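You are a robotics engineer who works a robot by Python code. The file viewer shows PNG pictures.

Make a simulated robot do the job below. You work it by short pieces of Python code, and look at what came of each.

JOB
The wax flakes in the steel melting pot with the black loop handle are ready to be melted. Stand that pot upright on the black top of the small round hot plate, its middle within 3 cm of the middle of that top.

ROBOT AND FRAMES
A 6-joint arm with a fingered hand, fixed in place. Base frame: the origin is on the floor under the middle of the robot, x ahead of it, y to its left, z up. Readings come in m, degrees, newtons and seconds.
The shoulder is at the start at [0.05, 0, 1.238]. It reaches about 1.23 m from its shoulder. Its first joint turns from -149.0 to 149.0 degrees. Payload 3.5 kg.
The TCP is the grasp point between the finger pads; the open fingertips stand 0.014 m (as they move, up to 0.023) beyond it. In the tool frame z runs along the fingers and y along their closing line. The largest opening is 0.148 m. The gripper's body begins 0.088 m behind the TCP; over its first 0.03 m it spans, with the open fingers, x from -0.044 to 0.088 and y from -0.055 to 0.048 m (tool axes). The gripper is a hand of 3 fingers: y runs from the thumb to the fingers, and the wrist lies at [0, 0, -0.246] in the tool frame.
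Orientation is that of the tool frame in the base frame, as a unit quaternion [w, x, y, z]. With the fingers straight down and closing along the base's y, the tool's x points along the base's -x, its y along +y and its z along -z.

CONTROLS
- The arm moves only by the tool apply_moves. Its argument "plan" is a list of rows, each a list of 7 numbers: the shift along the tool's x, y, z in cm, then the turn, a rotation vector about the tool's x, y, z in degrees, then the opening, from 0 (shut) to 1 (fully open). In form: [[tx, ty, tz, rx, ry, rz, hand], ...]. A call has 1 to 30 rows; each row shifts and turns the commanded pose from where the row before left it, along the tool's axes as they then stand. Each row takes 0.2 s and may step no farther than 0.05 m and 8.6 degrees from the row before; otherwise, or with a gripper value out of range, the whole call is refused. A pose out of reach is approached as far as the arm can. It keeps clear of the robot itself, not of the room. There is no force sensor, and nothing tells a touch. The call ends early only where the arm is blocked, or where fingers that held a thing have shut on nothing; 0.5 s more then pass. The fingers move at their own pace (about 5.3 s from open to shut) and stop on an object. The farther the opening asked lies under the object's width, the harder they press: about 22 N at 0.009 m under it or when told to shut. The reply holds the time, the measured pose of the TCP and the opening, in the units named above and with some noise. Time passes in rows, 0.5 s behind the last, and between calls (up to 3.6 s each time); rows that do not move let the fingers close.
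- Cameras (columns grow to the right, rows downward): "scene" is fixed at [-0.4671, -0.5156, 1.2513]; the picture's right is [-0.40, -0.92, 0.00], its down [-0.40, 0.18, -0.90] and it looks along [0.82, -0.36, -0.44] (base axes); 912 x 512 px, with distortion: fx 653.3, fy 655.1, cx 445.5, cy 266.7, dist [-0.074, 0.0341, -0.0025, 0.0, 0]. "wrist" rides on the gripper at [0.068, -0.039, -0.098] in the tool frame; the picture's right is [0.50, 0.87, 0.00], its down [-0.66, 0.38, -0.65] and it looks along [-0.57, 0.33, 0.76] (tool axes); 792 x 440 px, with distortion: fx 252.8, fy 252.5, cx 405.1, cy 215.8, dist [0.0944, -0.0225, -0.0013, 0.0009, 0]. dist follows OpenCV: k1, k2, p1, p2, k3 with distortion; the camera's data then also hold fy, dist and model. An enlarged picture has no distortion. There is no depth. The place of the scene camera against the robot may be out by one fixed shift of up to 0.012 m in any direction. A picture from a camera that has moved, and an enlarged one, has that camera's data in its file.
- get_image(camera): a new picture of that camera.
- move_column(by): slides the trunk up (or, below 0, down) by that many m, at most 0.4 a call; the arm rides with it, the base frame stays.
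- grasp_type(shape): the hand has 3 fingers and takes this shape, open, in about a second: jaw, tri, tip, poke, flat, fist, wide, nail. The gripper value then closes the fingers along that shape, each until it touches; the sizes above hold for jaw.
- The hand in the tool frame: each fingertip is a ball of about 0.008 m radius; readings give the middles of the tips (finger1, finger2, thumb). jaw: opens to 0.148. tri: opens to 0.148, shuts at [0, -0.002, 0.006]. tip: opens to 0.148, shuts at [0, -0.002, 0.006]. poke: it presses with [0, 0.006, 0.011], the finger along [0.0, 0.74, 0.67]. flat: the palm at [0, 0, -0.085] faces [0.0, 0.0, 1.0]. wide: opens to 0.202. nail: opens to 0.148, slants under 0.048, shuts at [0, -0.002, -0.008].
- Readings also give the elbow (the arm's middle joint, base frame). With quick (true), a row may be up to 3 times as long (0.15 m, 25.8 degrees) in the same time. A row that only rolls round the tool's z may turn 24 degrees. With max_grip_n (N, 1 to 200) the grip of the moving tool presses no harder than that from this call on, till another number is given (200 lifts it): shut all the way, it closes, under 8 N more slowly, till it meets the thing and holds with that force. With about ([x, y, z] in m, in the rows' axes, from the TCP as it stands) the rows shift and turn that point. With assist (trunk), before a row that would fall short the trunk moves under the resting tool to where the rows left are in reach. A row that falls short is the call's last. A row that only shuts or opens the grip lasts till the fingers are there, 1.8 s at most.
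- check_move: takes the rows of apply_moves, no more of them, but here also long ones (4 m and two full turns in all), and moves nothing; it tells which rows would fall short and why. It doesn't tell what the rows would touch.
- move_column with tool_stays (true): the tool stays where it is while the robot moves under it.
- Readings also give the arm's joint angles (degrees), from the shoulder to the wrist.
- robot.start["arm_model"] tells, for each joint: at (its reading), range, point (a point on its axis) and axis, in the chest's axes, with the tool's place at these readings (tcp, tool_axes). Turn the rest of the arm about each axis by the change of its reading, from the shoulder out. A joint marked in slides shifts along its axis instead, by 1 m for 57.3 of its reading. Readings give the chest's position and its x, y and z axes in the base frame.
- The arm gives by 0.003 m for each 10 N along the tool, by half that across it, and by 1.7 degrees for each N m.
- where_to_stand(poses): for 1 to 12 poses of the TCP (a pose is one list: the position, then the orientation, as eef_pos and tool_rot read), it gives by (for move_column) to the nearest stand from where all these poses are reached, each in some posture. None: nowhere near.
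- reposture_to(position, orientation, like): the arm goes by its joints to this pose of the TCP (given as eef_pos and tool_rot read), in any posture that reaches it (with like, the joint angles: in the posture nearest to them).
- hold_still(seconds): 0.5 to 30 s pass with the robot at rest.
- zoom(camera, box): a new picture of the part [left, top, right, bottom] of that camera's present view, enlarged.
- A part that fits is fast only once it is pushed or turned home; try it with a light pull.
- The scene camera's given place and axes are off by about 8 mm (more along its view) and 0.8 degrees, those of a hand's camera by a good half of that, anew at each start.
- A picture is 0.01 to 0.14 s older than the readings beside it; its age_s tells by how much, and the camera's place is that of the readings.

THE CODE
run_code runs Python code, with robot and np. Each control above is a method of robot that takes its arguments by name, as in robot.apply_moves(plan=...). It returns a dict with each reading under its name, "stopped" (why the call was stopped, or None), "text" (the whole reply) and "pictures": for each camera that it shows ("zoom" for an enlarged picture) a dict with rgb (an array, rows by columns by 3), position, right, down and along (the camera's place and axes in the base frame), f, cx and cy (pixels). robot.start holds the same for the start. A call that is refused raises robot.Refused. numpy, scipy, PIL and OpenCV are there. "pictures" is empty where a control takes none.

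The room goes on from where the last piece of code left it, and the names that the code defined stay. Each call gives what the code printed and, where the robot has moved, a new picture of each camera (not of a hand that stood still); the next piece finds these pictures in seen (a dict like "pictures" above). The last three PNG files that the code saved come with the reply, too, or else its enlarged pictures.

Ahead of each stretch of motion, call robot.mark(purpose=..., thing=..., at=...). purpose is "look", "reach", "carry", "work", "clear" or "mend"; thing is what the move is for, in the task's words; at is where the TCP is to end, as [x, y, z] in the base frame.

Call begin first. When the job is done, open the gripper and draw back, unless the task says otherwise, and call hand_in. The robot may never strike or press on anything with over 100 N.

Request:
begin()

```text
The code runs in /workdir/runs/start0.
time: 0.0
eef_pos: [0.4153, -0.5841, 0.9932]
tool_rot: [0.0, 0.002, 1.0, -0.001]
opening: 0.1479
shape: jaw
fingertips: [[0.0705, 0.0407, 0.0064], [-0.0709, 0.0414, 0.0068], [0.0002, -0.0821, 0.0066]]
joint angles: [58.0, 0.0, 3.6, 10.6, 0.0, -90.0, -148.0]
elbow: [0.3613, -0.5004, 1.2369]
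trunk travel left (down, up): [-0.753, 0.217]
chest position: [-0.0008, -0.0001, 1.2376]
chest axes: [[1.0, -0.0004, 0.0001], [0.0004, 1.0, 0.0], [-0.0001, 0.0, 1.0]]
at 0 s; pictures: scene, wrist
```

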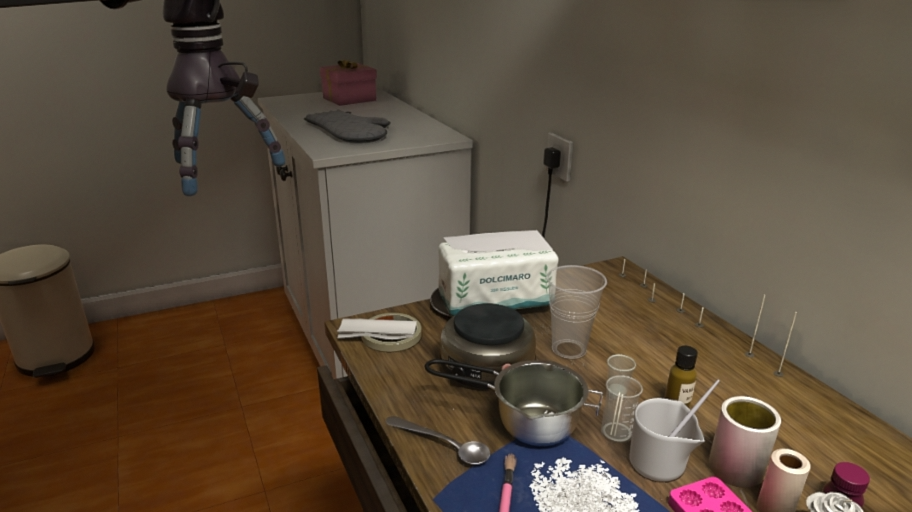

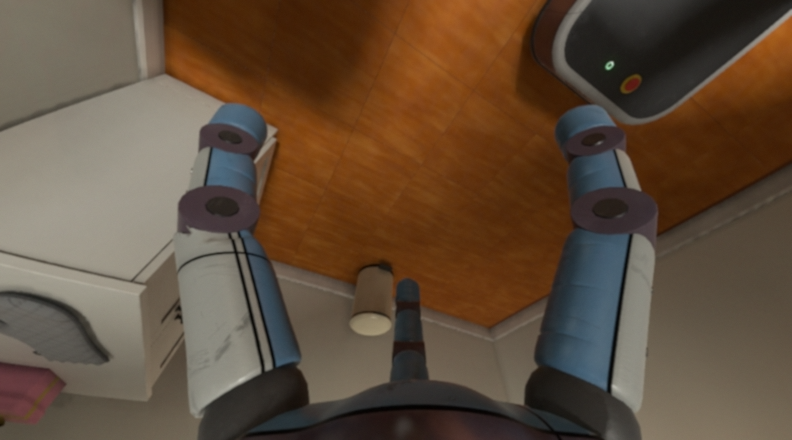

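```python
print(robot.start['text'])
for k,v in robot.start.items():
    if k not in('pictures','text'): print(k,v)
for c,p in robot.start['pictures'].items():
    print(c,{k:v for k,v in p.items() if k!='rgb'})
z1=robot.zoom(camera='scene',box=[400,280,660,460])
z2=robot.zoom(camera='scene',box=[410,335,530,415])
z3=robot.zoom(camera='scene',box=[480,345,630,455])
for z in (z1,z2,z3):
    print(z['text'],{k:(v if k!='rgb' else v.shape) for k,v in z['pictures']['zoom'].items()})
```

```text
time: 0.0
eef_pos: [0.4153, -0.5841, 0.9932]
tool_rot: [0.0, 0.002, 1.0, -0.001]
opening: 0.1479
shape: jaw
fingertips: [[0.0705, 0.0407, 0.0064], [-0.0709, 0.0414, 0.0068], [0.0002, -0.0821, 0.0066]]
joint angles: [58.0, 0.0, 3.6, 10.6, 0.0, -90.0, -148.0]
elbow: [0.3613, -0.5004, 1.2369]
trunk travel left (down, up): [-0.753, 0.217]
chest position: [-0.0008, -0.0001, 1.2376]
chest axes: [[1.0, -0.0004, 0.0001], [0.0004, 1.0, 0.0], [-0.0001, 0.0, 1.0]]
stopped None
time 0.0
eef_pos [0.4153, -0.5841, 0.9932]
tool_rot [0.0, 0.002, 1.0, -0.001]
opening 0.1479
shape jaw
fingertips [[0.0705, 0.0407, 0.0064], [-0.0709, 0.0414, 0.0068], [0.0002, -0.0821, 0.0066]]
joint angles [58.0, 0.0, 3.6, 10.6, 0.0, -90.0, -148.0]
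elbow [0.3613, -0.5004, 1.2369]
trunk travel left (down, up) [-0.753, 0.217]
chest position [-0.0008, -0.0001, 1.2376]
chest axes [[1.0, -0.0004, 0.0001], [0.0004, 1.0, 0.0], [-0.0001, 0.0, 1.0]]
arm_model {'at': [58.02, 0.0, 3.57, 10.63, -0.03, -89.97, -147.97], 'range': [[-147.0, 147.0], [0.0, 0.0], [0.0, 16.0], [0.0, 16.0], [-164.0, 164.0], [-115.0, 115.0], [-172.0, 172.0]], 'point': [[0.0501, 0.0, -0.1099], [0.0501, 0.0001, 0.0001], [0.2526, -0.3243, 0.0001], [0.3614, -0.4986, 0.0001], [0.3614, -0.4986, 0.0001], [0.4144, -0.5834, 0.0001], [0.4144, -0.5835, -0.0649]], 'axis': [[-0.0001, 0.0, -1.0], [0.0, 0.0, 0.0], [0.5296, -0.8482, 0.0], [0.5296, -0.8482, 0.0], [0.5296, -0.8482, 0.0], [-0.8482, -0.5296, 0.0006], [-0.0002, -0.0008, -1.0]], 'slides': [False, False, True, True, False, False, False], 'tcp': [0.4143, -0.5836, -0.2456], 'tool_axes': [[-1.0, 0.0009, 0.0002], [0.0009, 1.0, -0.0008], [-0.0002, -0.0008, -1.0]]}
scene {'position': array([-0.4671, -0.5156,  1.2513]), 'right': array([-0.4029, -0.9152,  0.    ]), 'down': array([-0.4037,  0.1777, -0.8975]), 'along': array([ 0.8214, -0.3616, -0.4411]), 'f': 653.3, 'cx': 445.5, 'cy': 266.7, 'fy': 655.1, 'dist': array([-0.074 ,  0.0341, -0.0025,  0.    ,  0.    ]), 'model': 'radial', 'age_s': 0.085}
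wrist {'position': array([ 0.3464, -0.6231,  1.0901]), 'right': array([-4.992e-01,  8.665e-01,  3.000e-04]), 'down': array([0.6559, 0.3777, 0.6536]), 'along': array([ 0.5663,  0.3265, -0.7568]), 'f': 252.8, 'cx': 405.1, 'cy': 215.8, 'fy': 252.5, 'dist': array([ 0.0944, -0.0225, -0.0013,  0.0009,  0.    ]), 'model': 'radial', 'age_s': 0.09}
2.81 times; it has an f, cx and cy of its own {'position': array([-0.4671, -0.5156,  1.2513]), 'right': array([-0.4029, -0.9152,  0.    ]), 'down': array([-0.4037,  0.1777, -0.8975]), 'along': array([ 0.8214, -0.3616, -0.4411]), 'f': 1836.9, 'cx': 214.3, 'cy': -37.4, 'age_s': 0.085, 'rgb': (514, 912, 3)}
6.37 times; it has an f, cx and cy of its own {'position': array([-0.4671, -0.5156,  1.2513]), 'right': array([-0.4029, -0.9152,  0.    ]), 'down': array([-0.4037,  0.1777, -0.8975]), 'along': array([ 0.8214, -0.3616, -0.4411]), 'f': 4160.5, 'cx': 298.9, 'cy': -434.8, 'age_s': 0.085, 'rgb': (514, 912, 3)}
4.58 times; it has an f, cx and cy of its own {'position': array([-0.4671, -0.5156,  1.2513]), 'right': array([-0.4029, -0.9152,  0.    ]), 'down': array([-0.4037,  0.1777, -0.8975]), 'along': array([ 0.8214, -0.3616, -0.4411]), 'f': 2991.0, 'cx': -51.0, 'cy': -358.4, 'age_s': 0.085, 'rgb': (514, 912, 3)}
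at 0 s; pictures: 002_zoom.png, 003_zoom.png, 004_zoom.png
```

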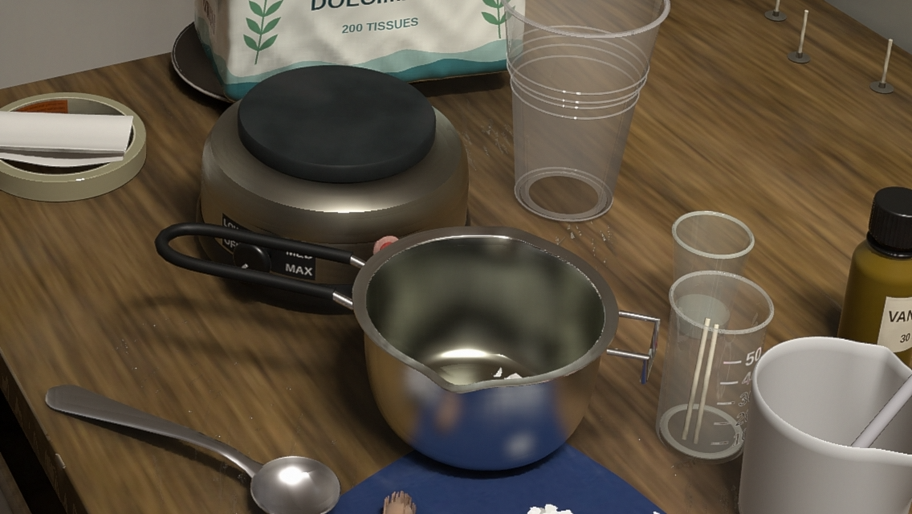

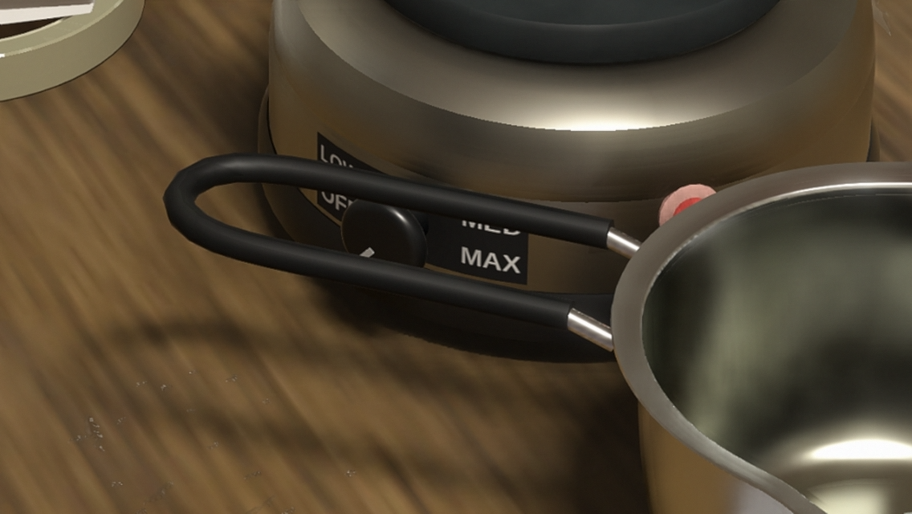

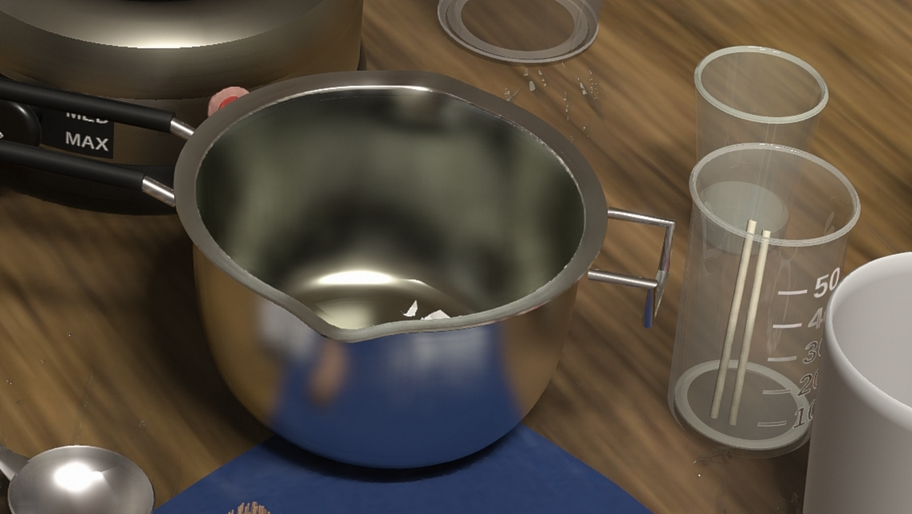

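```python
import cv2
from scipy.spatial.transform import Rotation as Rot
from PIL import Image
def ray(p,u,v):
    if 'dist' in p and p.get('dist') is not None:
        K=np.array([[p['f'],0,p['cx']],[0,p.get('fy',p['f']),p['cy']],[0,0,1]])
        x,y=cv2.undistortPointsIter(np.array([[[u,v]]],float),K,np.array(p['dist']),None,None,(3,100,1e-9))[0,0]
    else:
        x,y=(u-p['cx'])/p['f'],(v-p['cy'])/p['f']
    d=p['along']+x*p['right']+y*p['down']
    return np.array(p['position']),d/np.linalg.norm(d)
def onz(p,u,v,z):
    o,d=ray(p,u,v); return o+d*(z-o[2])/d[2]
def proj(p,P):
    P=np.atleast_2d(P)-p['position']
    C=np.stack([P@p['right'],P@p['down'],P@p['along']],1)
    K=np.array([[p['f'],0,p['cx']],[0,p.get('fy',p['f']),p['cy']],[0,0,1]])
    dist=np.array(p['dist']) if p.get('dist') is not None else np.zeros(5)
    return cv2.projectPoints(C,np.zeros(3),np.zeros(3),K,dist)[0][:,0]
Z1,Z2,Z3=[z['pictures']['zoom'] for z in (z1,z2,z3)]
for zt in (0.70,0.75,0.80):
    s=(1.2513-zt)/0.5
    zr=zt+0.06*s
    print('table',zt)
    print(' rim L,R',onz(Z3,175,190,zr),onz(Z3,608,215,zr))
    print(' handle tip',onz(Z2,167,200,zr+.01),'roots',onz(Z2,610,235,zr),onz(Z2,570,318,zr))
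    print(' plate L,R',onz(Z1,238,112,zr),onz(Z1,436,120,zr))
z4=robot.zoom(camera='scene',box=[130,0,330,210])
z5=robot.zoom(camera='scene',box=[425,290,555,390])
z6=robot.zoom(camera='scene',box=[310,220,700,512])
Z4,Z5,Z6=[z['pictures']['zoom'] for z in (z4,z5,z6)]
```

```text
table 0.7
 rim L,R [ 0.1071831 -0.8345437  0.766156 ] [ 0.05133776 -0.93429638  0.766156  ]
 handle tip [ 0.16795369 -0.76669635  0.776156  ] roots [ 0.13460403 -0.84817011  0.766156  ] [ 0.11339211 -0.82838005  0.766156  ]
 plate L,R [ 0.2721512  -0.85434016  0.766156  ] [ 0.22425261 -0.94345088  0.766156  ]
table 0.75
 rim L,R [ 0.05509865 -0.80561719  0.810156  ] [ 0.00431819 -0.89632283  0.810156  ]
 handle tip [ 0.10914549 -0.74344395  0.820156  ] roots [ 0.08003265 -0.81800776  0.810156  ] [ 0.06074454 -0.80001255  0.810156  ]
 plate L,R [ 0.20510502 -0.82361821  0.810156  ] [ 0.16155057 -0.90464707  0.810156  ]
table 0.8
 rim L,R [ 0.00301421 -0.77669068  0.854156  ] [-0.04270138 -0.85834928  0.854156  ]
 handle tip [ 0.05033729 -0.72019155  0.864156  ] roots [ 0.02546127 -0.7878454   0.854156  ] [ 0.00809697 -0.77164505  0.854156  ]
 plate L,R [ 0.13805884 -0.79289627  0.854156  ] [ 0.09884854 -0.86584325  0.854156  ]
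at 0 s; pictures: 005_zoom.png, 006_zoom.png, 007_zoom.png
```

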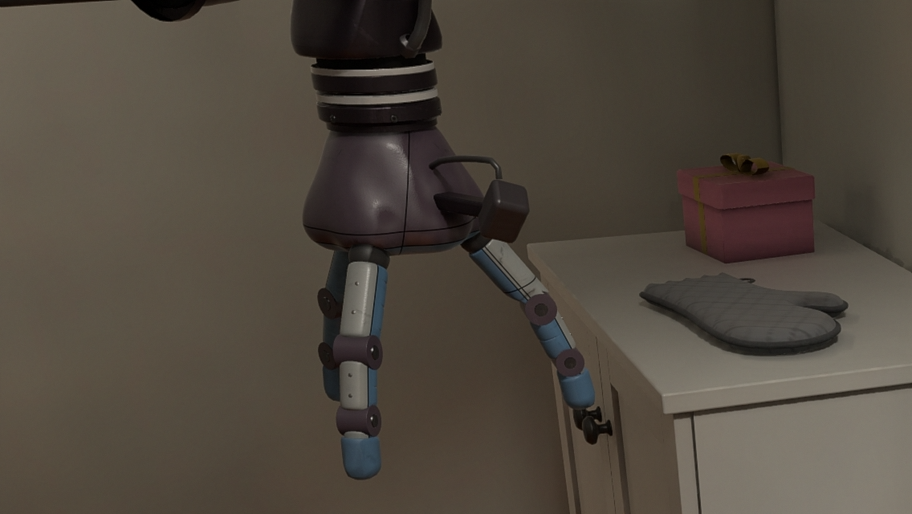

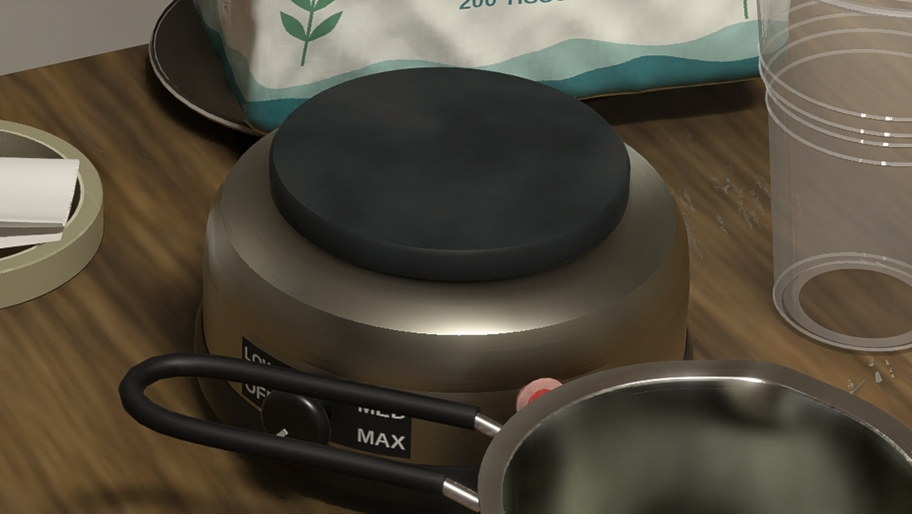

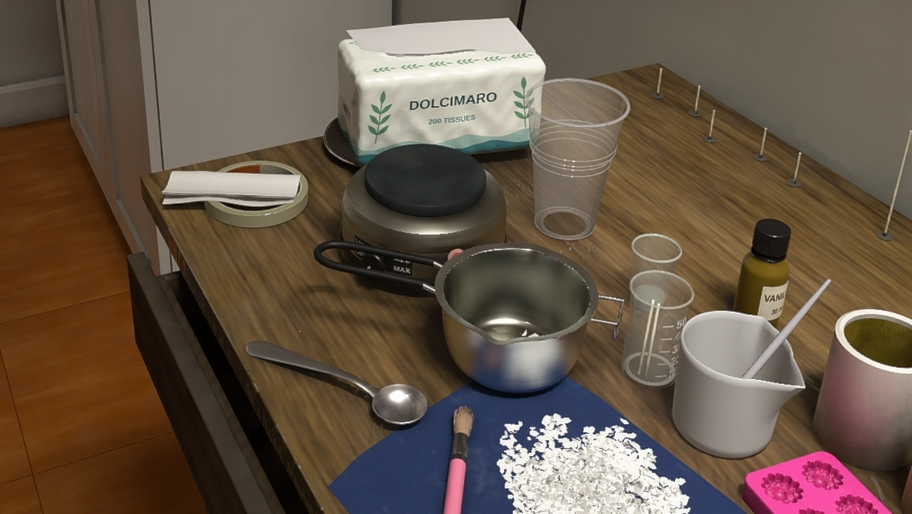

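```python
S0=robot.start['pictures']['scene'];W0=robot.start['pictures']['wrist']
def tri(*obs):
    A=np.zeros((3,3));b=np.zeros(3);L=[]
    for p,u,v in obs:
        o,d=ray(p,u,v);M=np.eye(3)-np.outer(d,d);A+=M;b+=M@o;L.append((o,M))
    P=np.linalg.solve(A,b)
    return P.round(4),[round(float(np.linalg.norm(M@(P-o))),4) for o,M in L]
print(tri((S0,315,161),(W0,145,290)),tri((S0,258,98),(W0,150,400)))
print('cab floor back',onz(W0,165,75,0),'skirting',onz(W0,163,5,0))
c=tri((S0,315,161),(W0,145,290))[0]
print('cab back top',onz(S0,472,141,c[2]))
for zt in (.70,.72,.75,.78,.8):
    print(zt,'back corner',onz(Z6,660,64,zt).round(3),onz(S0,911,447,zt).round(3),'front corner',onz(Z6,141,175,zt).round(3),onz(Z6,340,513,zt).round(3))
```

```text
(array([ 0.8951, -0.8051,  0.8336]), [0.0021, 0.0021]) (array([ 0.5121, -0.6491,  1.0552]), [0.0007, 0.0007])
cab floor back [ 1.01155074 -1.25596698  0.        ] skirting [ 0.78319888 -1.25318675  0.        ]
cab back top [ 0.9051273  -1.18871348  0.8336    ]
0.7 back corner [ 0.457 -1.309  0.7  ] [-0.145 -1.294  0.7  ] front corner [ 0.454 -0.705  0.7  ] [ 0.004 -0.716  0.7  ]
0.72 back corner [ 0.423 -1.28   0.72 ] [-0.156 -1.266  0.72 ] front corner [ 0.421 -0.698  0.72 ] [-0.013 -0.709  0.72 ]
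0.75 back corner [ 0.373 -1.237  0.75 ] [-0.174 -1.223  0.75 ] front corner [ 0.371 -0.688  0.75 ] [-0.039 -0.698  0.75 ]
0.78 back corner [ 0.323 -1.194  0.78 ] [-0.192 -1.181  0.78 ] front corner [ 0.321 -0.678  0.78 ] [-0.064 -0.687  0.78 ]
0.8 back corner [ 0.289 -1.165  0.8  ] [-0.203 -1.153  0.8  ] front corner [ 0.287 -0.671  0.8  ] [-0.081 -0.68   0.8  ]
at 0 s; pictures: none, as the robot has not moved
```

```python
def q2R(q): return Rot.from_quat([q[1],q[2],q[3],q[0]])
def Rdown(yaw):  # tool x at this yaw (deg), z down
    a=np.radians(yaw);x=np.array([np.cos(a),np.sin(a),0]);z=np.array([0,0,-1.])
    return Rot.from_matrix(np.stack([x,np.cross(z,x),z],1))
cur={'p':np.array(robot.start['eef_pos']),'R':q2R(robot.start['tool_rot']),'g':1.0}
def rows_from(poses):
    p,R=cur['p'],cur['R'];rows=[]
    for P,Q,g in poses:
        t=R.inv().apply(P-p)*100;r=(R.inv()*Q).as_rotvec(degrees=True)
        rows.append([*map(float,t),*map(float,r),float(g)]);p,R=P,Q
    return rows
def ease(n,ramp=0.3):
    t=(np.arange(n)+.5)/n;v=np.minimum(1,np.minimum(t,1-t)/ramp);s=np.cumsum(v);return s/s[-1]
def line(P,Q,g,n,ramp=0.3):
    P=np.array(P,float);rv=(cur['R'].inv()*Q).as_rotvec()
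    return [(cur['p']+(P-cur['p'])*s,cur['R']*Rot.from_rotvec(rv*s),cur['g']+(g-cur['g'])*s) for s in ease(n,ramp)]
def go(poses,**kw):
    r=robot.apply_moves(plan=rows_from(poses),**kw)
    print(r['text'])
    if r['stopped'] is None: cur.update(p=poses[-1][0],R=poses[-1][1],g=poses[-1][2])
    else: cur.update(p=np.array(r['eef_pos']),R=q2R(r['tool_rot']),g=poses[-1][2])
    return r
poses=line([0.085,-0.785,0.945],Rdown(49),1.0,22,0.25)
ck=robot.check_move(plan=rows_from(poses));print(ck['text'])
```

```text
would fall short: row 4, 5, 6, 7, 8, 9, 10, 11, 12, 14, 15, 17, 18, 20 (row 4: the arm can't take that pose from this posture; short by 0.015 m and 5.0 degrees; no clear posture reaches the last pose from here; with assist the robot looks for a place from which the rows are in reach)
fingertips at the last pose, as now bent (base frame): [[0.162, -0.759, 0.939], [0.069, -0.866, 0.939], [0.022, -0.732, 0.939]]
at 0 s; pictures: scene, wrist
```

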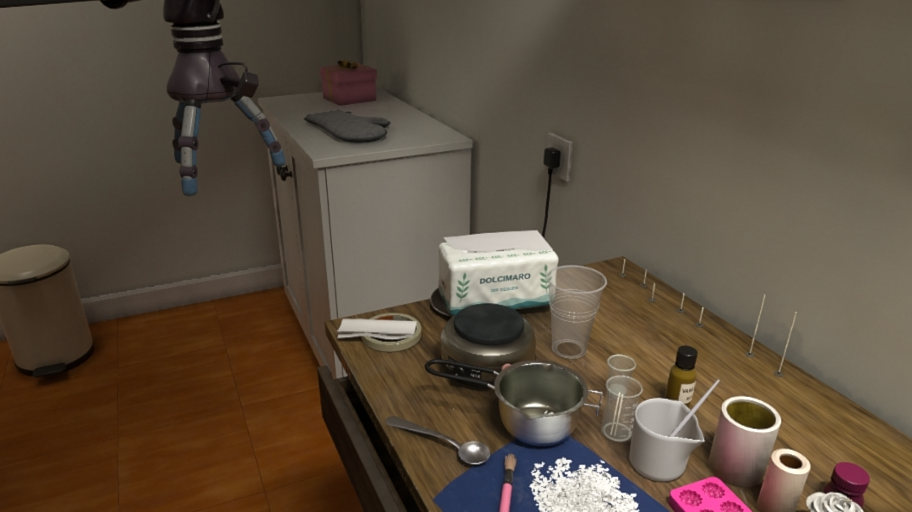

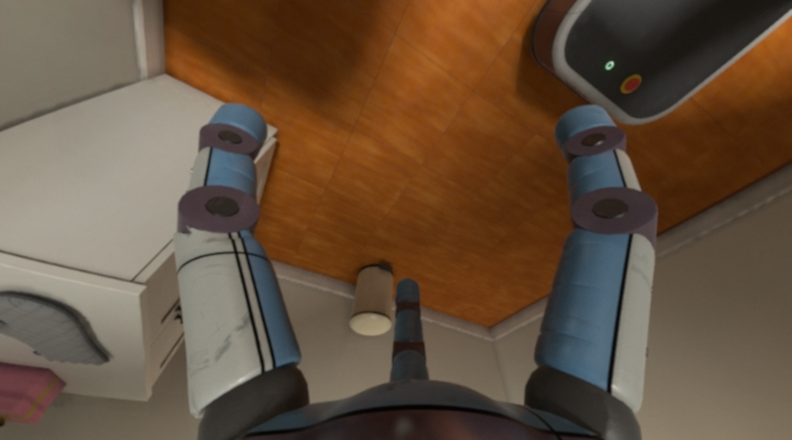

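```python
for z in (0.9932,0.98,0.97,0.96,1.02):
    poses=line([0.085,-0.785,z],Rdown(49),1.0,22,0.25)
    print(z,robot.check_move(plan=rows_from(poses))['text'])
for dz in (0.5,1,2,3,5,-2,-5):
    print(dz,robot.check_move(plan=[[0,0,dz,0,0,0,1]])['text'])
q=Rdown(49).as_quat();q=[q[3],*q[:3]]
print(robot.where_to_stand(poses=[[0.085,-0.785,0.81,*map(float,q)]])['text'])
print(robot.where_to_stand(poses=[[0.085,-0.785,0.81,*map(float,q)],[0.085,-0.785,0.89,*map(float,q)]])['text'])
```

```text
0.9932 every row is in reach
fingertips at the last pose, as now bent (base frame): [[0.162, -0.759, 0.987], [0.069, -0.866, 0.987], [0.022, -0.732, 0.987]]
0.98 would fall short: row 5, 9, 15, 19 (row 5: the arm can't take that pose from this posture; short by 0.009 m and 3.0 degrees; no clear posture reaches the last pose from here; with assist the robot looks for a place from which the rows are in reach)
fingertips at the last pose, as now bent (base frame): [[0.162, -0.759, 0.974], [0.069, -0.866, 0.973], [0.022, -0.732, 0.974]]
0.97 would fall short: row 5, 7, 9, 12, 15, 18, 22 (row 5: the arm can't take that pose from this posture; short by 0.019 m and 6.0 degrees; no clear posture reaches the last pose from here; with assist the robot looks for a place from which the rows are in reach)
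fingertips at the last pose, as now bent (base frame): [[0.162, -0.759, 0.964], [0.069, -0.866, 0.964], [0.022, -0.732, 0.964]]
0.96 would fall short: row 4, 6, 8, 10, 12, 14, 16, 18, 20 (row 4: the arm can't take that pose from this posture; short by 0.008 m and 3.0 degrees; no clear posture reaches the last pose from here; with assist the robot looks for a place from which the rows are in reach)
fingertips at the last pose, as now bent (base frame): [[0.162, -0.759, 0.954], [0.069, -0.866, 0.954], [0.022, -0.732, 0.954]]
1.02 would fall short: row 5, 7, 9, 11, 13, 15, 17, 21 (row 5: the arm can't take that pose from this posture; short by 0.018 m and 6.0 degrees; no clear posture reaches the last pose from here; with assist the robot looks for a place from which the rows are in reach)
fingertips at the last pose, as now bent (base frame): [[0.162, -0.759, 1.013], [0.069, -0.866, 1.013], [0.022, -0.732, 1.013]]
0.5 would fall short: row 1 (row 1: the arm can't take that pose from this posture; short by 0.005 m and 0.0 degrees; no clear posture reaches the last pose from here; with assist the robot looks for a place from which the rows are in reach)
fingertips at the last pose, as now bent (base frame): [[0.343, -0.543, 0.982], [0.485, -0.543, 0.982], [0.414, -0.666, 0.982]]
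1 would fall short: row 1 (row 1: the arm can't take that pose from this posture; short by 0.01 m and 0.0 degrees; no clear posture reaches the last pose from here; with assist the robot looks for a place from which the rows are in reach)
fingertips at the last pose, as now bent (base frame): [[0.343, -0.543, 0.977], [0.485, -0.543, 0.977], [0.414, -0.666, 0.977]]
2 would fall short: row 1 (row 1: the arm can't take that pose from this posture; short by 0.02 m and 0.0 degrees; no clear posture reaches the last pose from here; with assist the robot looks for a place from which the rows are in reach)
fingertips at the last pose, as now bent (base frame): [[0.343, -0.543, 0.967], [0.485, -0.543, 0.967], [0.414, -0.666, 0.967]]
3 would fall short: row 1 (row 1: the arm can't take that pose from this posture; short by 0.03 m and 0.0 degrees; no clear posture reaches the last pose from here; with assist the robot looks for a place from which the rows are in reach)
fingertips at the last pose, as now bent (base frame): [[0.343, -0.543, 0.957], [0.485, -0.543, 0.957], [0.414, -0.666, 0.957]]
5 would fall short: row 1 (row 1: the arm can't take that pose from this posture; short by 0.049 m and 0.0 degrees; the last pose is in reach with the trunk moved by -0.05 m; with assist the robot looks for a place from which the rows are in reach)
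fingertips at the last pose, as now bent (base frame): [[0.343, -0.543, 0.937], [0.485, -0.543, 0.937], [0.414, -0.666, 0.937]]
-2 would fall short: row 1 (row 1: the arm can't take that pose from this posture; short by 0.02 m and 0.0 degrees; no clear posture reaches the last pose from here; with assist the robot looks for a place from which the rows are in reach)
fingertips at the last pose, as now bent (base frame): [[0.343, -0.543, 1.007], [0.485, -0.543, 1.007], [0.414, -0.666, 1.007]]
-5 would fall short: row 1 (row 1: the arm can't take that pose from this posture; short by 0.051 m and 0.0 degrees; the last pose is in reach with the trunk moved by 0.05 m; with assist the robot looks for a place from which the rows are in reach)
fingertips at the last pose, as now bent (base frame): [[0.343, -0.543, 1.037], [0.485, -0.543, 1.037], [0.414, -0.666, 1.037]]
by: None
by: None
at 0 s; pictures: scene, wrist
```

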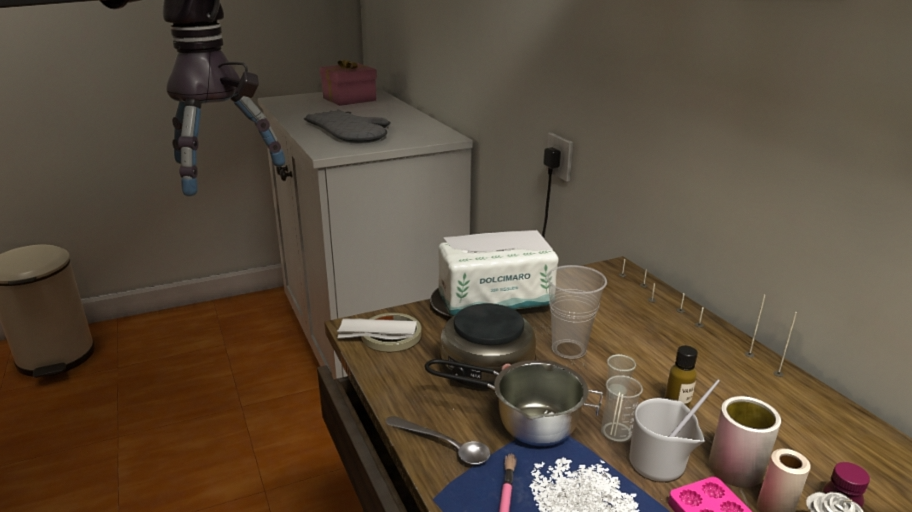

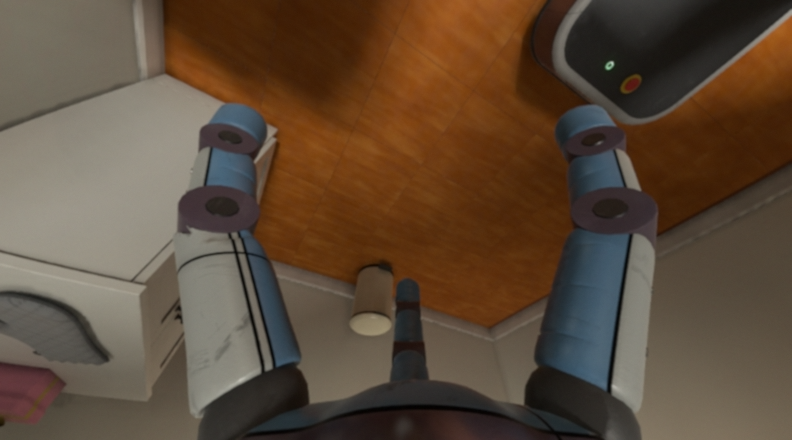

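```python
tgt=[0.08,-0.795,cur['p'][2]]
robot.mark(purpose='reach',thing='steel melting pot with the black loop handle',at=[float(v) for v in tgt])
cur['R']=Rdown(180.0)
r1=go(line(tgt,Rdown(48),1.0,21,0.25))
```

```text
time: 4.6
eef_pos: [0.0781, -0.7944, 0.9927]
tool_rot: [0.001, 0.913, 0.408, 0.001]
opening: 0.1479
shape: jaw
fingertips: [[0.0705, 0.0407, 0.0064], [-0.0709, 0.0414, 0.0068], [0.0002, -0.0821, 0.0066]]
joint angles: [87.9, 0.0, 7.0, 13.3, 0.1, -90.0, -46.1]
elbow: [0.0757, -0.6929, 1.2396]
joints allow a turn about the tool's z of: [210.0, -120.0]
trunk travel left (down, up): [-0.753, 0.217]
chest position: [-0.0008, -0.0001, 1.2376]
chest axes: [[1.0, 0.0, 0.0001], [0.0, 1.0, 0.0001], [-0.0001, -0.0001, 1.0]]
at 5 s; pictures: scene, wrist
```

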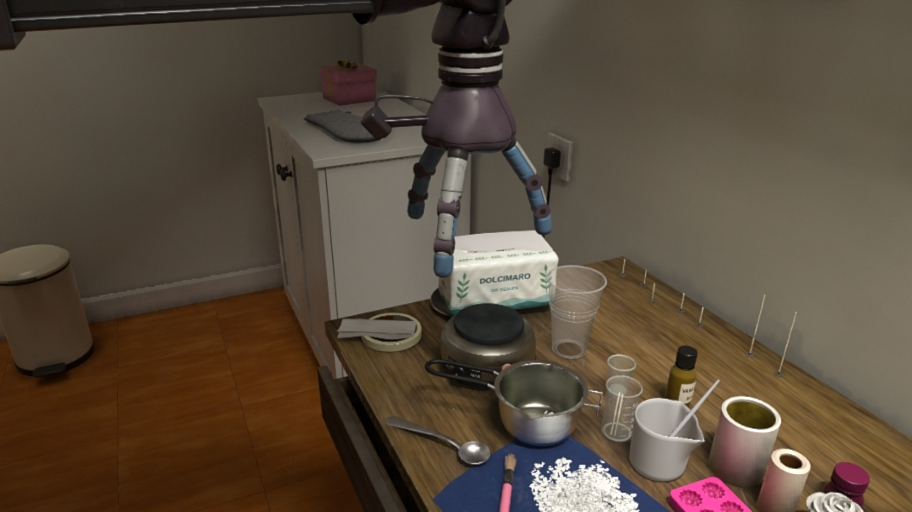

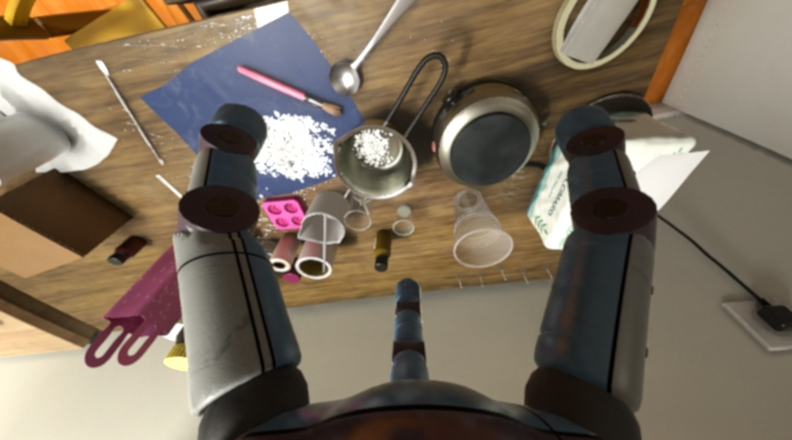

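```python
S1,W1=seen['scene'],seen['wrist']
A1=robot.zoom(camera='wrist',box=[320,40,470,220])['pictures']['zoom']
A2=robot.zoom(camera='wrist',box=[400,70,600,280])['pictures']['zoom']
A3=robot.zoom(camera='scene',box=[350,120,600,290])['pictures']['zoom']
for a in (A1,A2,A3): print({k:(v if k!='rgb' else v.shape) for k,v in a.items()})
```

```text
{'position': array([ 0.0953, -0.7171,  1.0901]), 'right': array([ 9.785e-01, -2.062e-01, -2.000e-04]), 'down': array([-0.156 , -0.7407,  0.6535]), 'along': array([-0.1349, -0.6395, -0.7569]), 'f': 642.6, 'cx': 421.0, 'cy': 430.0, 'age_s': 0.104, 'rgb': (441, 792, 3)}
{'position': array([ 0.0953, -0.7171,  1.0901]), 'right': array([ 9.785e-01, -2.062e-01, -2.000e-04]), 'down': array([-0.156 , -0.7407,  0.6535]), 'along': array([-0.1349, -0.6395, -0.7569]), 'f': 541.5, 'cx': 202.3, 'cy': 303.6, 'age_s': 0.104, 'rgb': (441, 792, 3)}
{'position': array([-0.4671, -0.5156,  1.2513]), 'right': array([-0.4029, -0.9152,  0.    ]), 'down': array([-0.4037,  0.1777, -0.8975]), 'along': array([ 0.8214, -0.3616, -0.4411]), 'f': 1968.7, 'cx': 366.0, 'cy': 443.1, 'age_s': 0.1, 'rgb': (514, 912, 3)}
at 5 s; pictures: 027_zoom.png, 028_zoom.png, 029_zoom.png
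```

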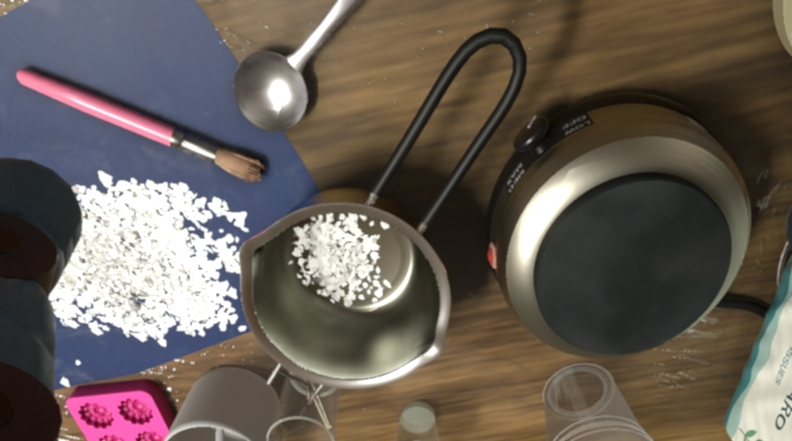

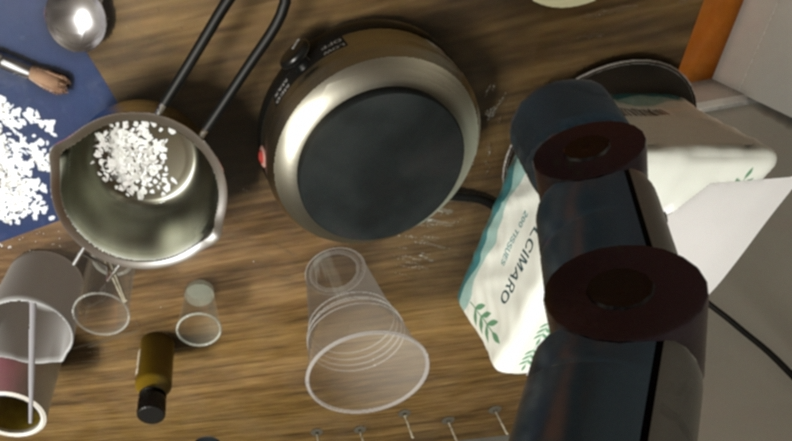

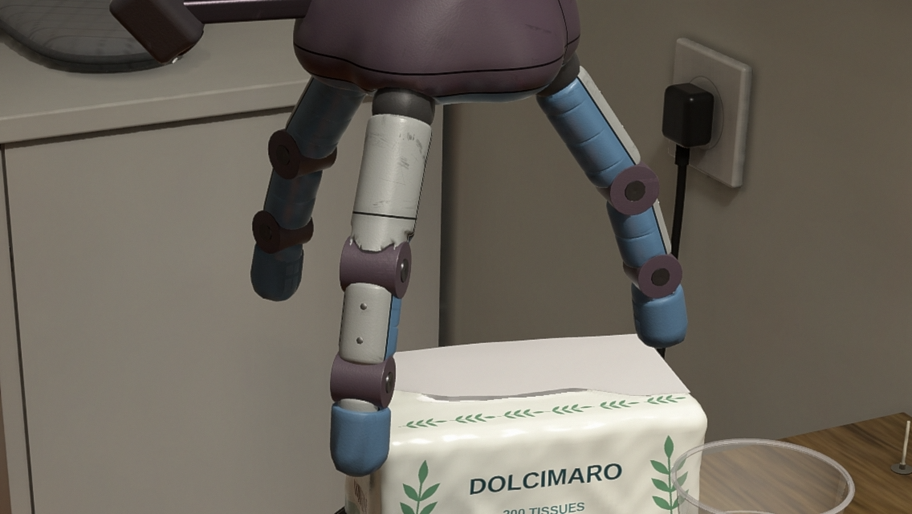

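```python
pairs={
 'sleeve_near':((Z2,570,318),(A1,375,193)),
 'sleeve_far':((Z2,609,235),(A1,425,223)),
 'tip':((Z2,180,196),(A1,503,36)),
 'lamp':((Z5,541,398),(A1,492,255)),
 'knob':((Z2,378,241),(A1,529,130)),
 'plate':((Z5,450,158),(A1,633,266)),
 'cupbase':((Z1,564,195),(A2,334,271)),
 'cuptop':((Z6,579,102),(A2,367,372)),
 'smalltop':((Z3,761,84),(A2,198,329)),
 'beakertop':((Z3,775,194),(A2,101,313)),
 'spout_near':((Z3,345,341),(A1,241,247)),
 'spoonbowl':((Z1,295,486),(A1,271,90)),
 'brushtip':((Z6,463,408),(A1,262,169)),
 'cap':((Z6,773,227),(A2,151,413)),
}
for k,v in pairs.items(): print(k,*tri(*v))
def tips(r): return np.array(r['eef_pos'])+q2R(r['tool_rot']).apply(np.array(r['fingertips']))
print(proj(A3,tips(r1)));print(proj(Z4,tips(robot.start)));print(proj(W1,tips(r1)))
def draw(p,pts,name,s=1,rad=None):
    im=cv2.resize(np.ascontiguousarray(p['rgb']).astype(np.uint8),None,fx=s,fy=s,interpolation=cv2.INTER_CUBIC)
    for i,(u,v) in enumerate(proj(p,pts)):
        if abs(u)<5000 and abs(v)<5000:
            r=1 if rad is None else int(round(s*rad*p['f']/((pts[i]-p['position'])@p['along'])))
            cv2.circle(im,(int(round((u+.5)*s-.5)),int(round((v+.5)*s-.5))),r,(0,255,0),1)
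    Image.fromarray(im).save(name)
draw(A3,tips(r1),'a.png',1,0.008);draw(W1,tips(r1),'b.png',2,0.008)
```

```text
sleeve_near [ 0.0566 -0.8058  0.815 ] [0.0079, 0.0079]
sleeve_far [ 0.0747 -0.8227  0.8164] [0.0077, 0.0077]
tip [ 0.118  -0.759   0.8133] [0.0089, 0.0089]
lamp [ 0.1014 -0.8539  0.7961] [0.0073, 0.0073]
knob [ 0.1263 -0.8022  0.7866] [0.0086, 0.0086]
plate [ 0.1601 -0.8574  0.8284] [0.0058, 0.0058]
cupbase [ 0.1407 -0.9703  0.7685] [0.0058, 0.0058]
cuptop [ 0.1409 -0.969   0.873 ] [0.0027, 0.0027]
smalltop [ 0.0382 -0.9711  0.8095] [0.0043, 0.0043]
beakertop [-0.0175 -0.9304  0.8245] [0.0042, 0.0042]
spout_near [-0.0104 -0.8205  0.8115] [0.0058, 0.0058]
spoonbowl [ 0.0145 -0.7689  0.7639] [0.0073, 0.0073]
brushtip [-0.0033 -0.8029  0.7622] [0.0064, 0.0064]
cap [-0.0081 -1.0229  0.8391] [0.0021, 0.0021]
[[314.34184467 282.5897539 ]
 [700.45606992 330.00553322]
 [398.46773949 452.87984344]]
[[385.98989955 461.6259784 ]
 [363.92825752 388.25268125]
 [600.98575969 395.56660503]]
[[583.71666248 116.65479292]
 [404.61481655 290.32854468]
 [221.33213897 115.12942653]]
at 5 s; pictures: a.png, b.png
```

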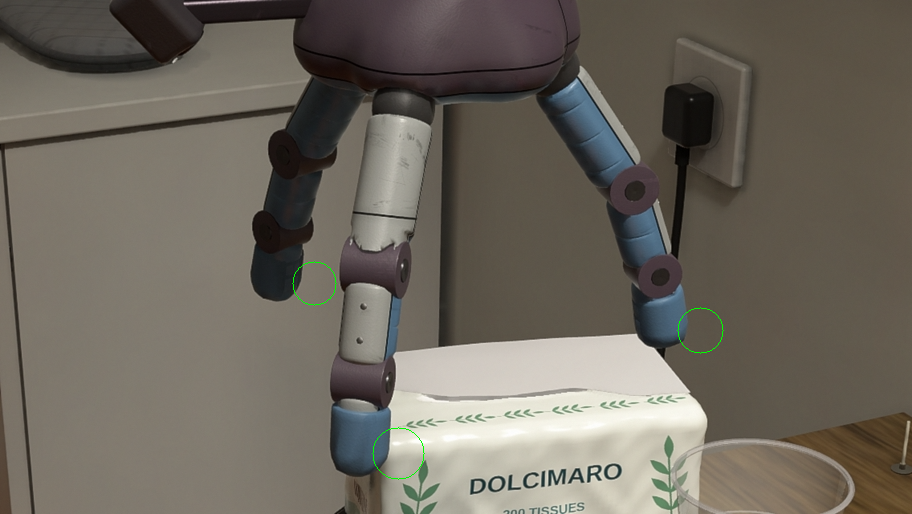

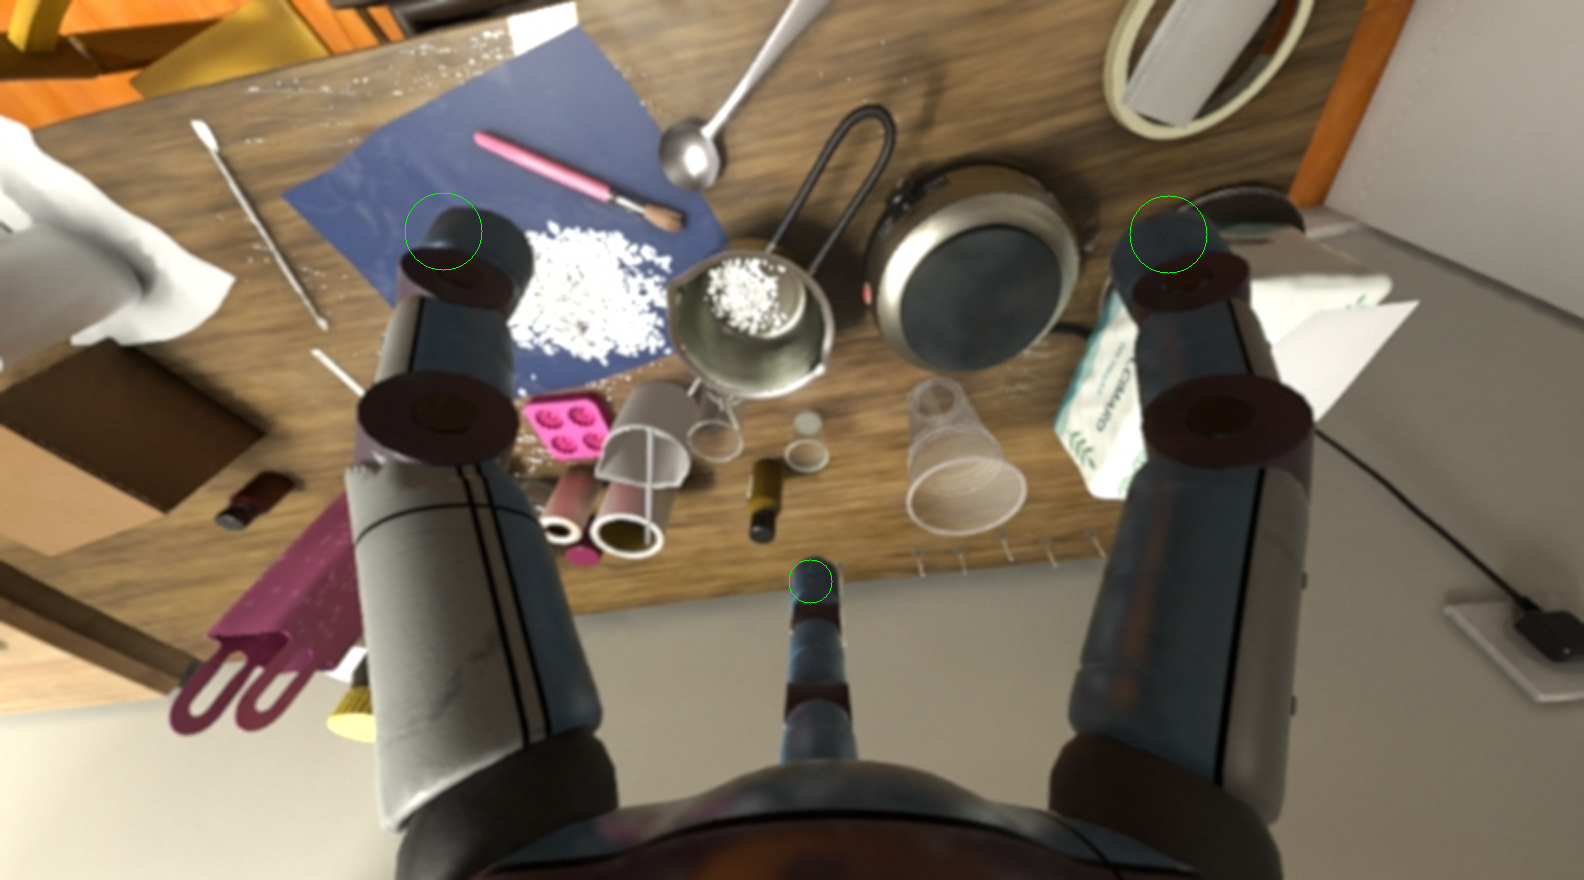

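```python
from scipy.optimize import least_squares
def isscene(p): return abs(p['position'][0]+0.4671)<1e-3
def corr(p,x):
    d=x[:6] if isscene(p) else x[6:12]
    B=np.stack([p['right'],p['down'],p['along']],1)
    B2=B@Rot.from_rotvec(d[3:]).as_matrix()
    q=dict(p);q.update(position=p['position']+B@d[:3],right=B2[:,0],down=B2[:,1],along=B2[:,2]);return q
known=[(A3,tips(r1),[(275,279),(662,326),(360,450)],2.5),(Z4,tips(robot.start),[(362,460),(339,386),(578,393)],2.5),
       (W1,tips(r1)[1:2],[(407.5,290)],1.5),(W1,tips(r1)[[0,2]],[(591,122),(229,121)],4)]
def solve(pairs,known):
    names=list(pairs);X0=np.concatenate([np.zeros(12)]+[tri(*pairs[n])[0] for n in names])
    sig=np.array([.009,.009,.011,.01,.01,.01,.003,.003,.004,.006,.006,.006])
    def res(x):
        r=[x[:12]/sig]
        for p,P,uv,s in known: r.append(((proj(corr(p,x),P)-np.array(uv))/s).ravel())
        for i,n in enumerate(names):
            P=x[12+3*i:15+3*i]
            for p,u,v in pairs[n]:
                s=max(1.5,0.001*p['f']/np.linalg.norm(P-p['position']))
                r.append((proj(corr(p,x),P)[0]-[u,v])/s)
        return np.concatenate(r)
    o=least_squares(res,X0,loss='soft_l1');x=o.x
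    print('cost',o.cost,'scene',x[:3].round(4),np.degrees(x[3:6]).round(2),'wrist',x[6:9].round(4),np.degrees(x[9:12]).round(2))
    out={}
    for i,n in enumerate(names):
        out[n]=x[12+3*i:15+3*i];print(n,*tri(*[(corr(p,x),u,v) for p,u,v in pairs[n]]))
    return x[:12],out
X,PT=solve(pairs,known)
def ortho(p,z,name,x0=-0.08,x1=0.30,y0=-1.04,y1=-0.70,res=0.0004,extra=None):
    xs=np.arange(x0,x1,res);ys=np.arange(y1,y0,-res);G=np.stack(np.meshgrid(xs,ys),-1).reshape(-1,2)
    uv=proj(p,np.c_[G,np.full(len(G),z)]).reshape(len(ys),len(xs),2).astype(np.float32)
    im=cv2.remap(np.ascontiguousarray(p['rgb']).astype(np.uint8),uv[...,0],uv[...,1],cv2.INTER_CUBIC)
    px=lambda x,y:(int(round((x-x0)/res)),int(round((y1-y)/res)))
    for x in np.arange(np.ceil(x0/.05)*.05,x1,.05):
        for y in np.arange(np.ceil(y0/.05)*.05,y1,.05):
            cv2.drawMarker(im,px(x,y),(0,255,255),cv2.MARKER_CROSS,7,1)
    for (x,y,r) in (extra or []): cv2.circle(im,px(x,y),int(r/res),(0,255,0),1)
    Image.fromarray(im).save(name)
ortho(corr(W1,X),PT['sleeve_near'][2],'a.png');ortho(corr(Z1,X),PT['sleeve_near'][2],'b.png')
```

```text
cost 14.274988632522527 scene [ 0.0091 -0.0007 -0.0025] [-0.18  0.31  0.14] wrist [-0.0021 -0.0008 -0.0053] [ 0.06  0.11 -0.13]
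sleeve_near [ 0.0528 -0.8115  0.8098] [0.001, 0.001]
sleeve_far [ 0.0717 -0.8293  0.81  ] [0.001, 0.001]
tip [ 0.1156 -0.7634  0.809 ] [0.001, 0.001]
lamp [ 0.0999 -0.8622  0.7879] [0.0007, 0.0007]
knob [ 0.1249 -0.8083  0.78  ] [0.001, 0.001]
plate [ 0.1625 -0.8678  0.818 ] [0.0009, 0.0009]
cupbase [ 0.1427 -0.9852  0.7556] [0.0005, 0.0005]
cuptop [ 0.1442 -0.987   0.8617] [0.0009, 0.0009]
smalltop [ 0.0347 -0.9832  0.8012] [0.0001, 0.0001]
beakertop [-0.0234 -0.9395  0.8186] [0.0004, 0.0004]
spout_near [-0.0163 -0.8258  0.8073] [0.0005, 0.0005]
spoonbowl [ 0.0096 -0.7729  0.7605] [0.0, 0.0]
brushtip [-0.0086 -0.8075  0.7581] [0.0004, 0.0004]
cap [-0.0133 -1.0357  0.8324] [0.0011, 0.0011]
at 5 s; pictures: a.png, b.png
```

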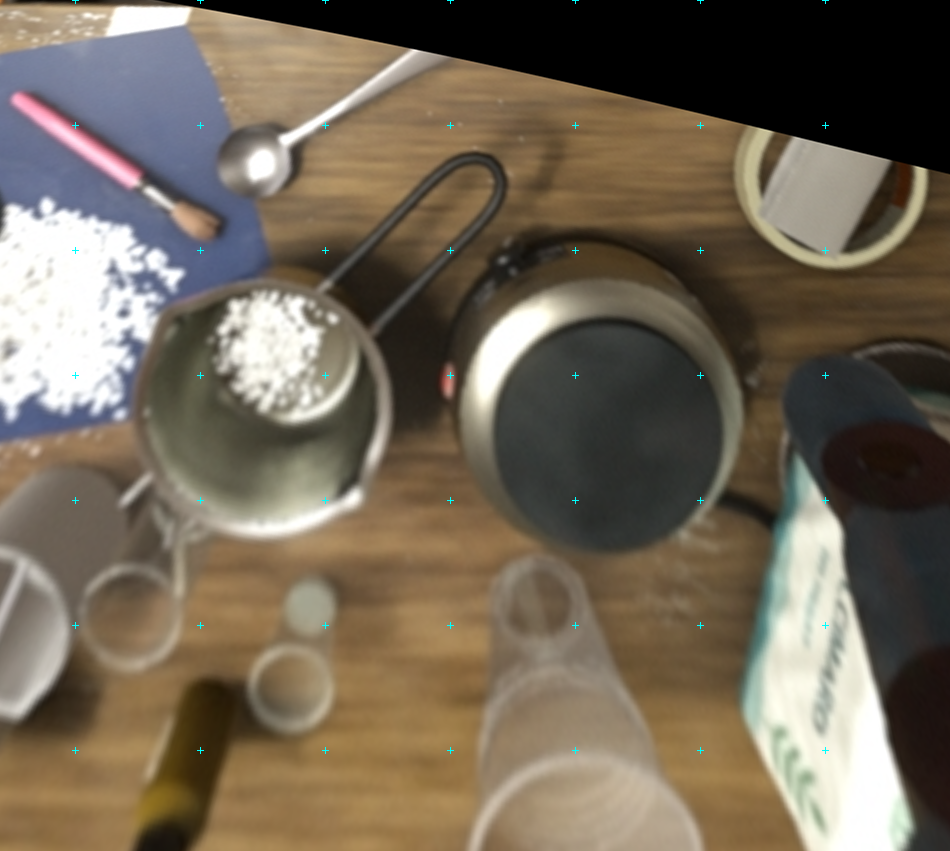

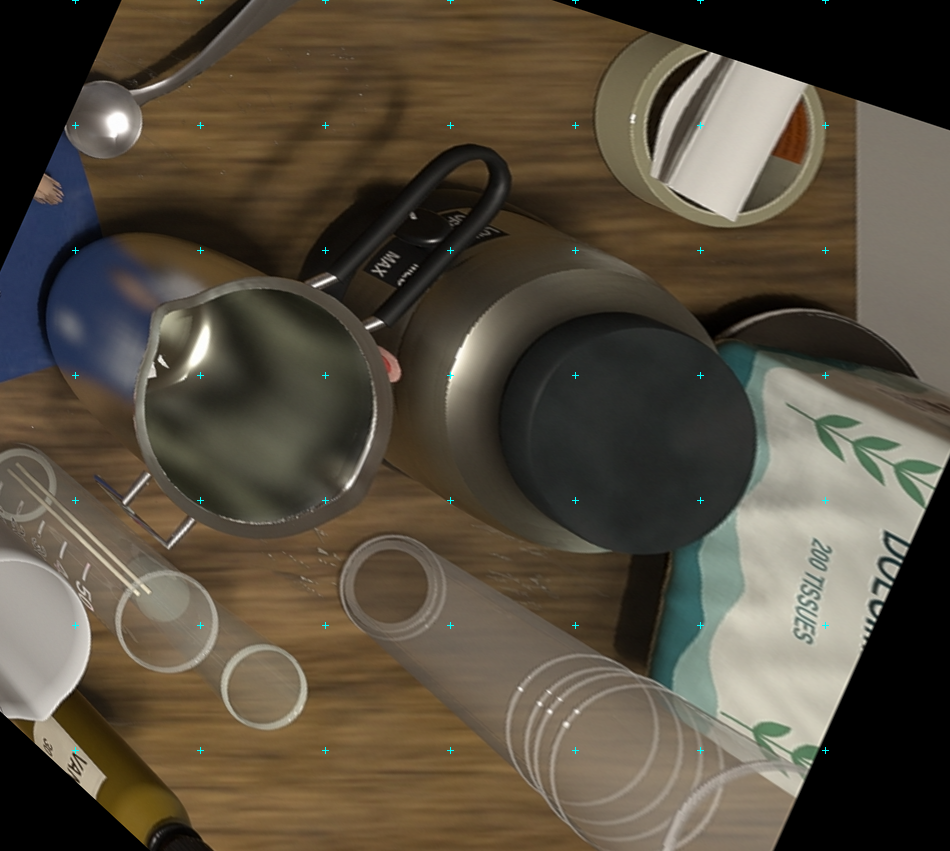

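```python
robot.mark(purpose='reach',thing='steel melting pot with the black loop handle',at=[0.026,-0.863,0.81])
cur['p']=np.array([0.0785,-0.7945,0.9925])
r2=go(line([0.026,-0.8635,0.9925],Rdown(-12),0.91,11,0.3))
```

```text
time: 7.2
eef_pos: [0.0252, -0.8636, 0.9925]
tool_rot: [0.001, 0.995, -0.104, 0.001]
opening: 0.1349
shape: jaw
fingertips: [[0.065, 0.0381, 0.0062], [-0.0639, 0.0379, 0.0059], [0.0, -0.0763, 0.0055]]
joint angles: [91.6, 0.0, 9.1, 15.1, 0.1, -89.9, 10.3]
elbow: [0.029, -0.7595, 1.2388]
joints allow a turn about the tool's z of: [160.0, -180.0]
trunk travel left (down, up): [-0.753, 0.217]
chest position: [-0.0008, -0.0002, 1.2376]
chest axes: [[1.0, 0.0, 0.0001], [0.0, 1.0, 0.0002], [-0.0001, -0.0002, 1.0]]
at 7 s; pictures: scene, wrist
```

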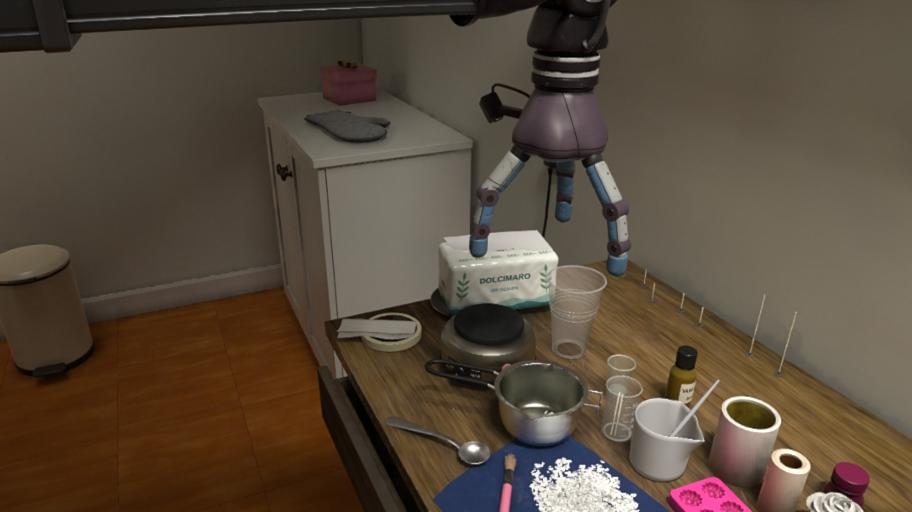

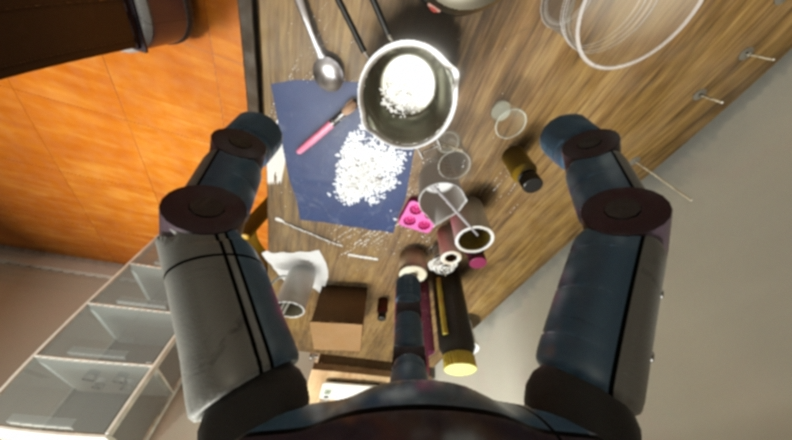

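```python
S2,W2=seen['scene'],seen['wrist']
B1=robot.zoom(camera='scene',box=[440,130,660,290])['pictures']['zoom']
T=tips(r2)
ortho(corr(W2,X),0.81,'a.png',x0=-0.12,x1=0.2,y0=-1.02,y1=-0.74,extra=[(t[0],t[1],0.009) for t in T]+[(0.0256,-0.8632,0.051)])
draw(corr(B1,X),T,'b.png',1,0.008)
T2=T.copy();T2[:,2]-=0.183
draw(corr(Z1,X),T2,'c.png',1,0.008)
```

```text
at 7 s; pictures: a.png, b.png, c.png
```

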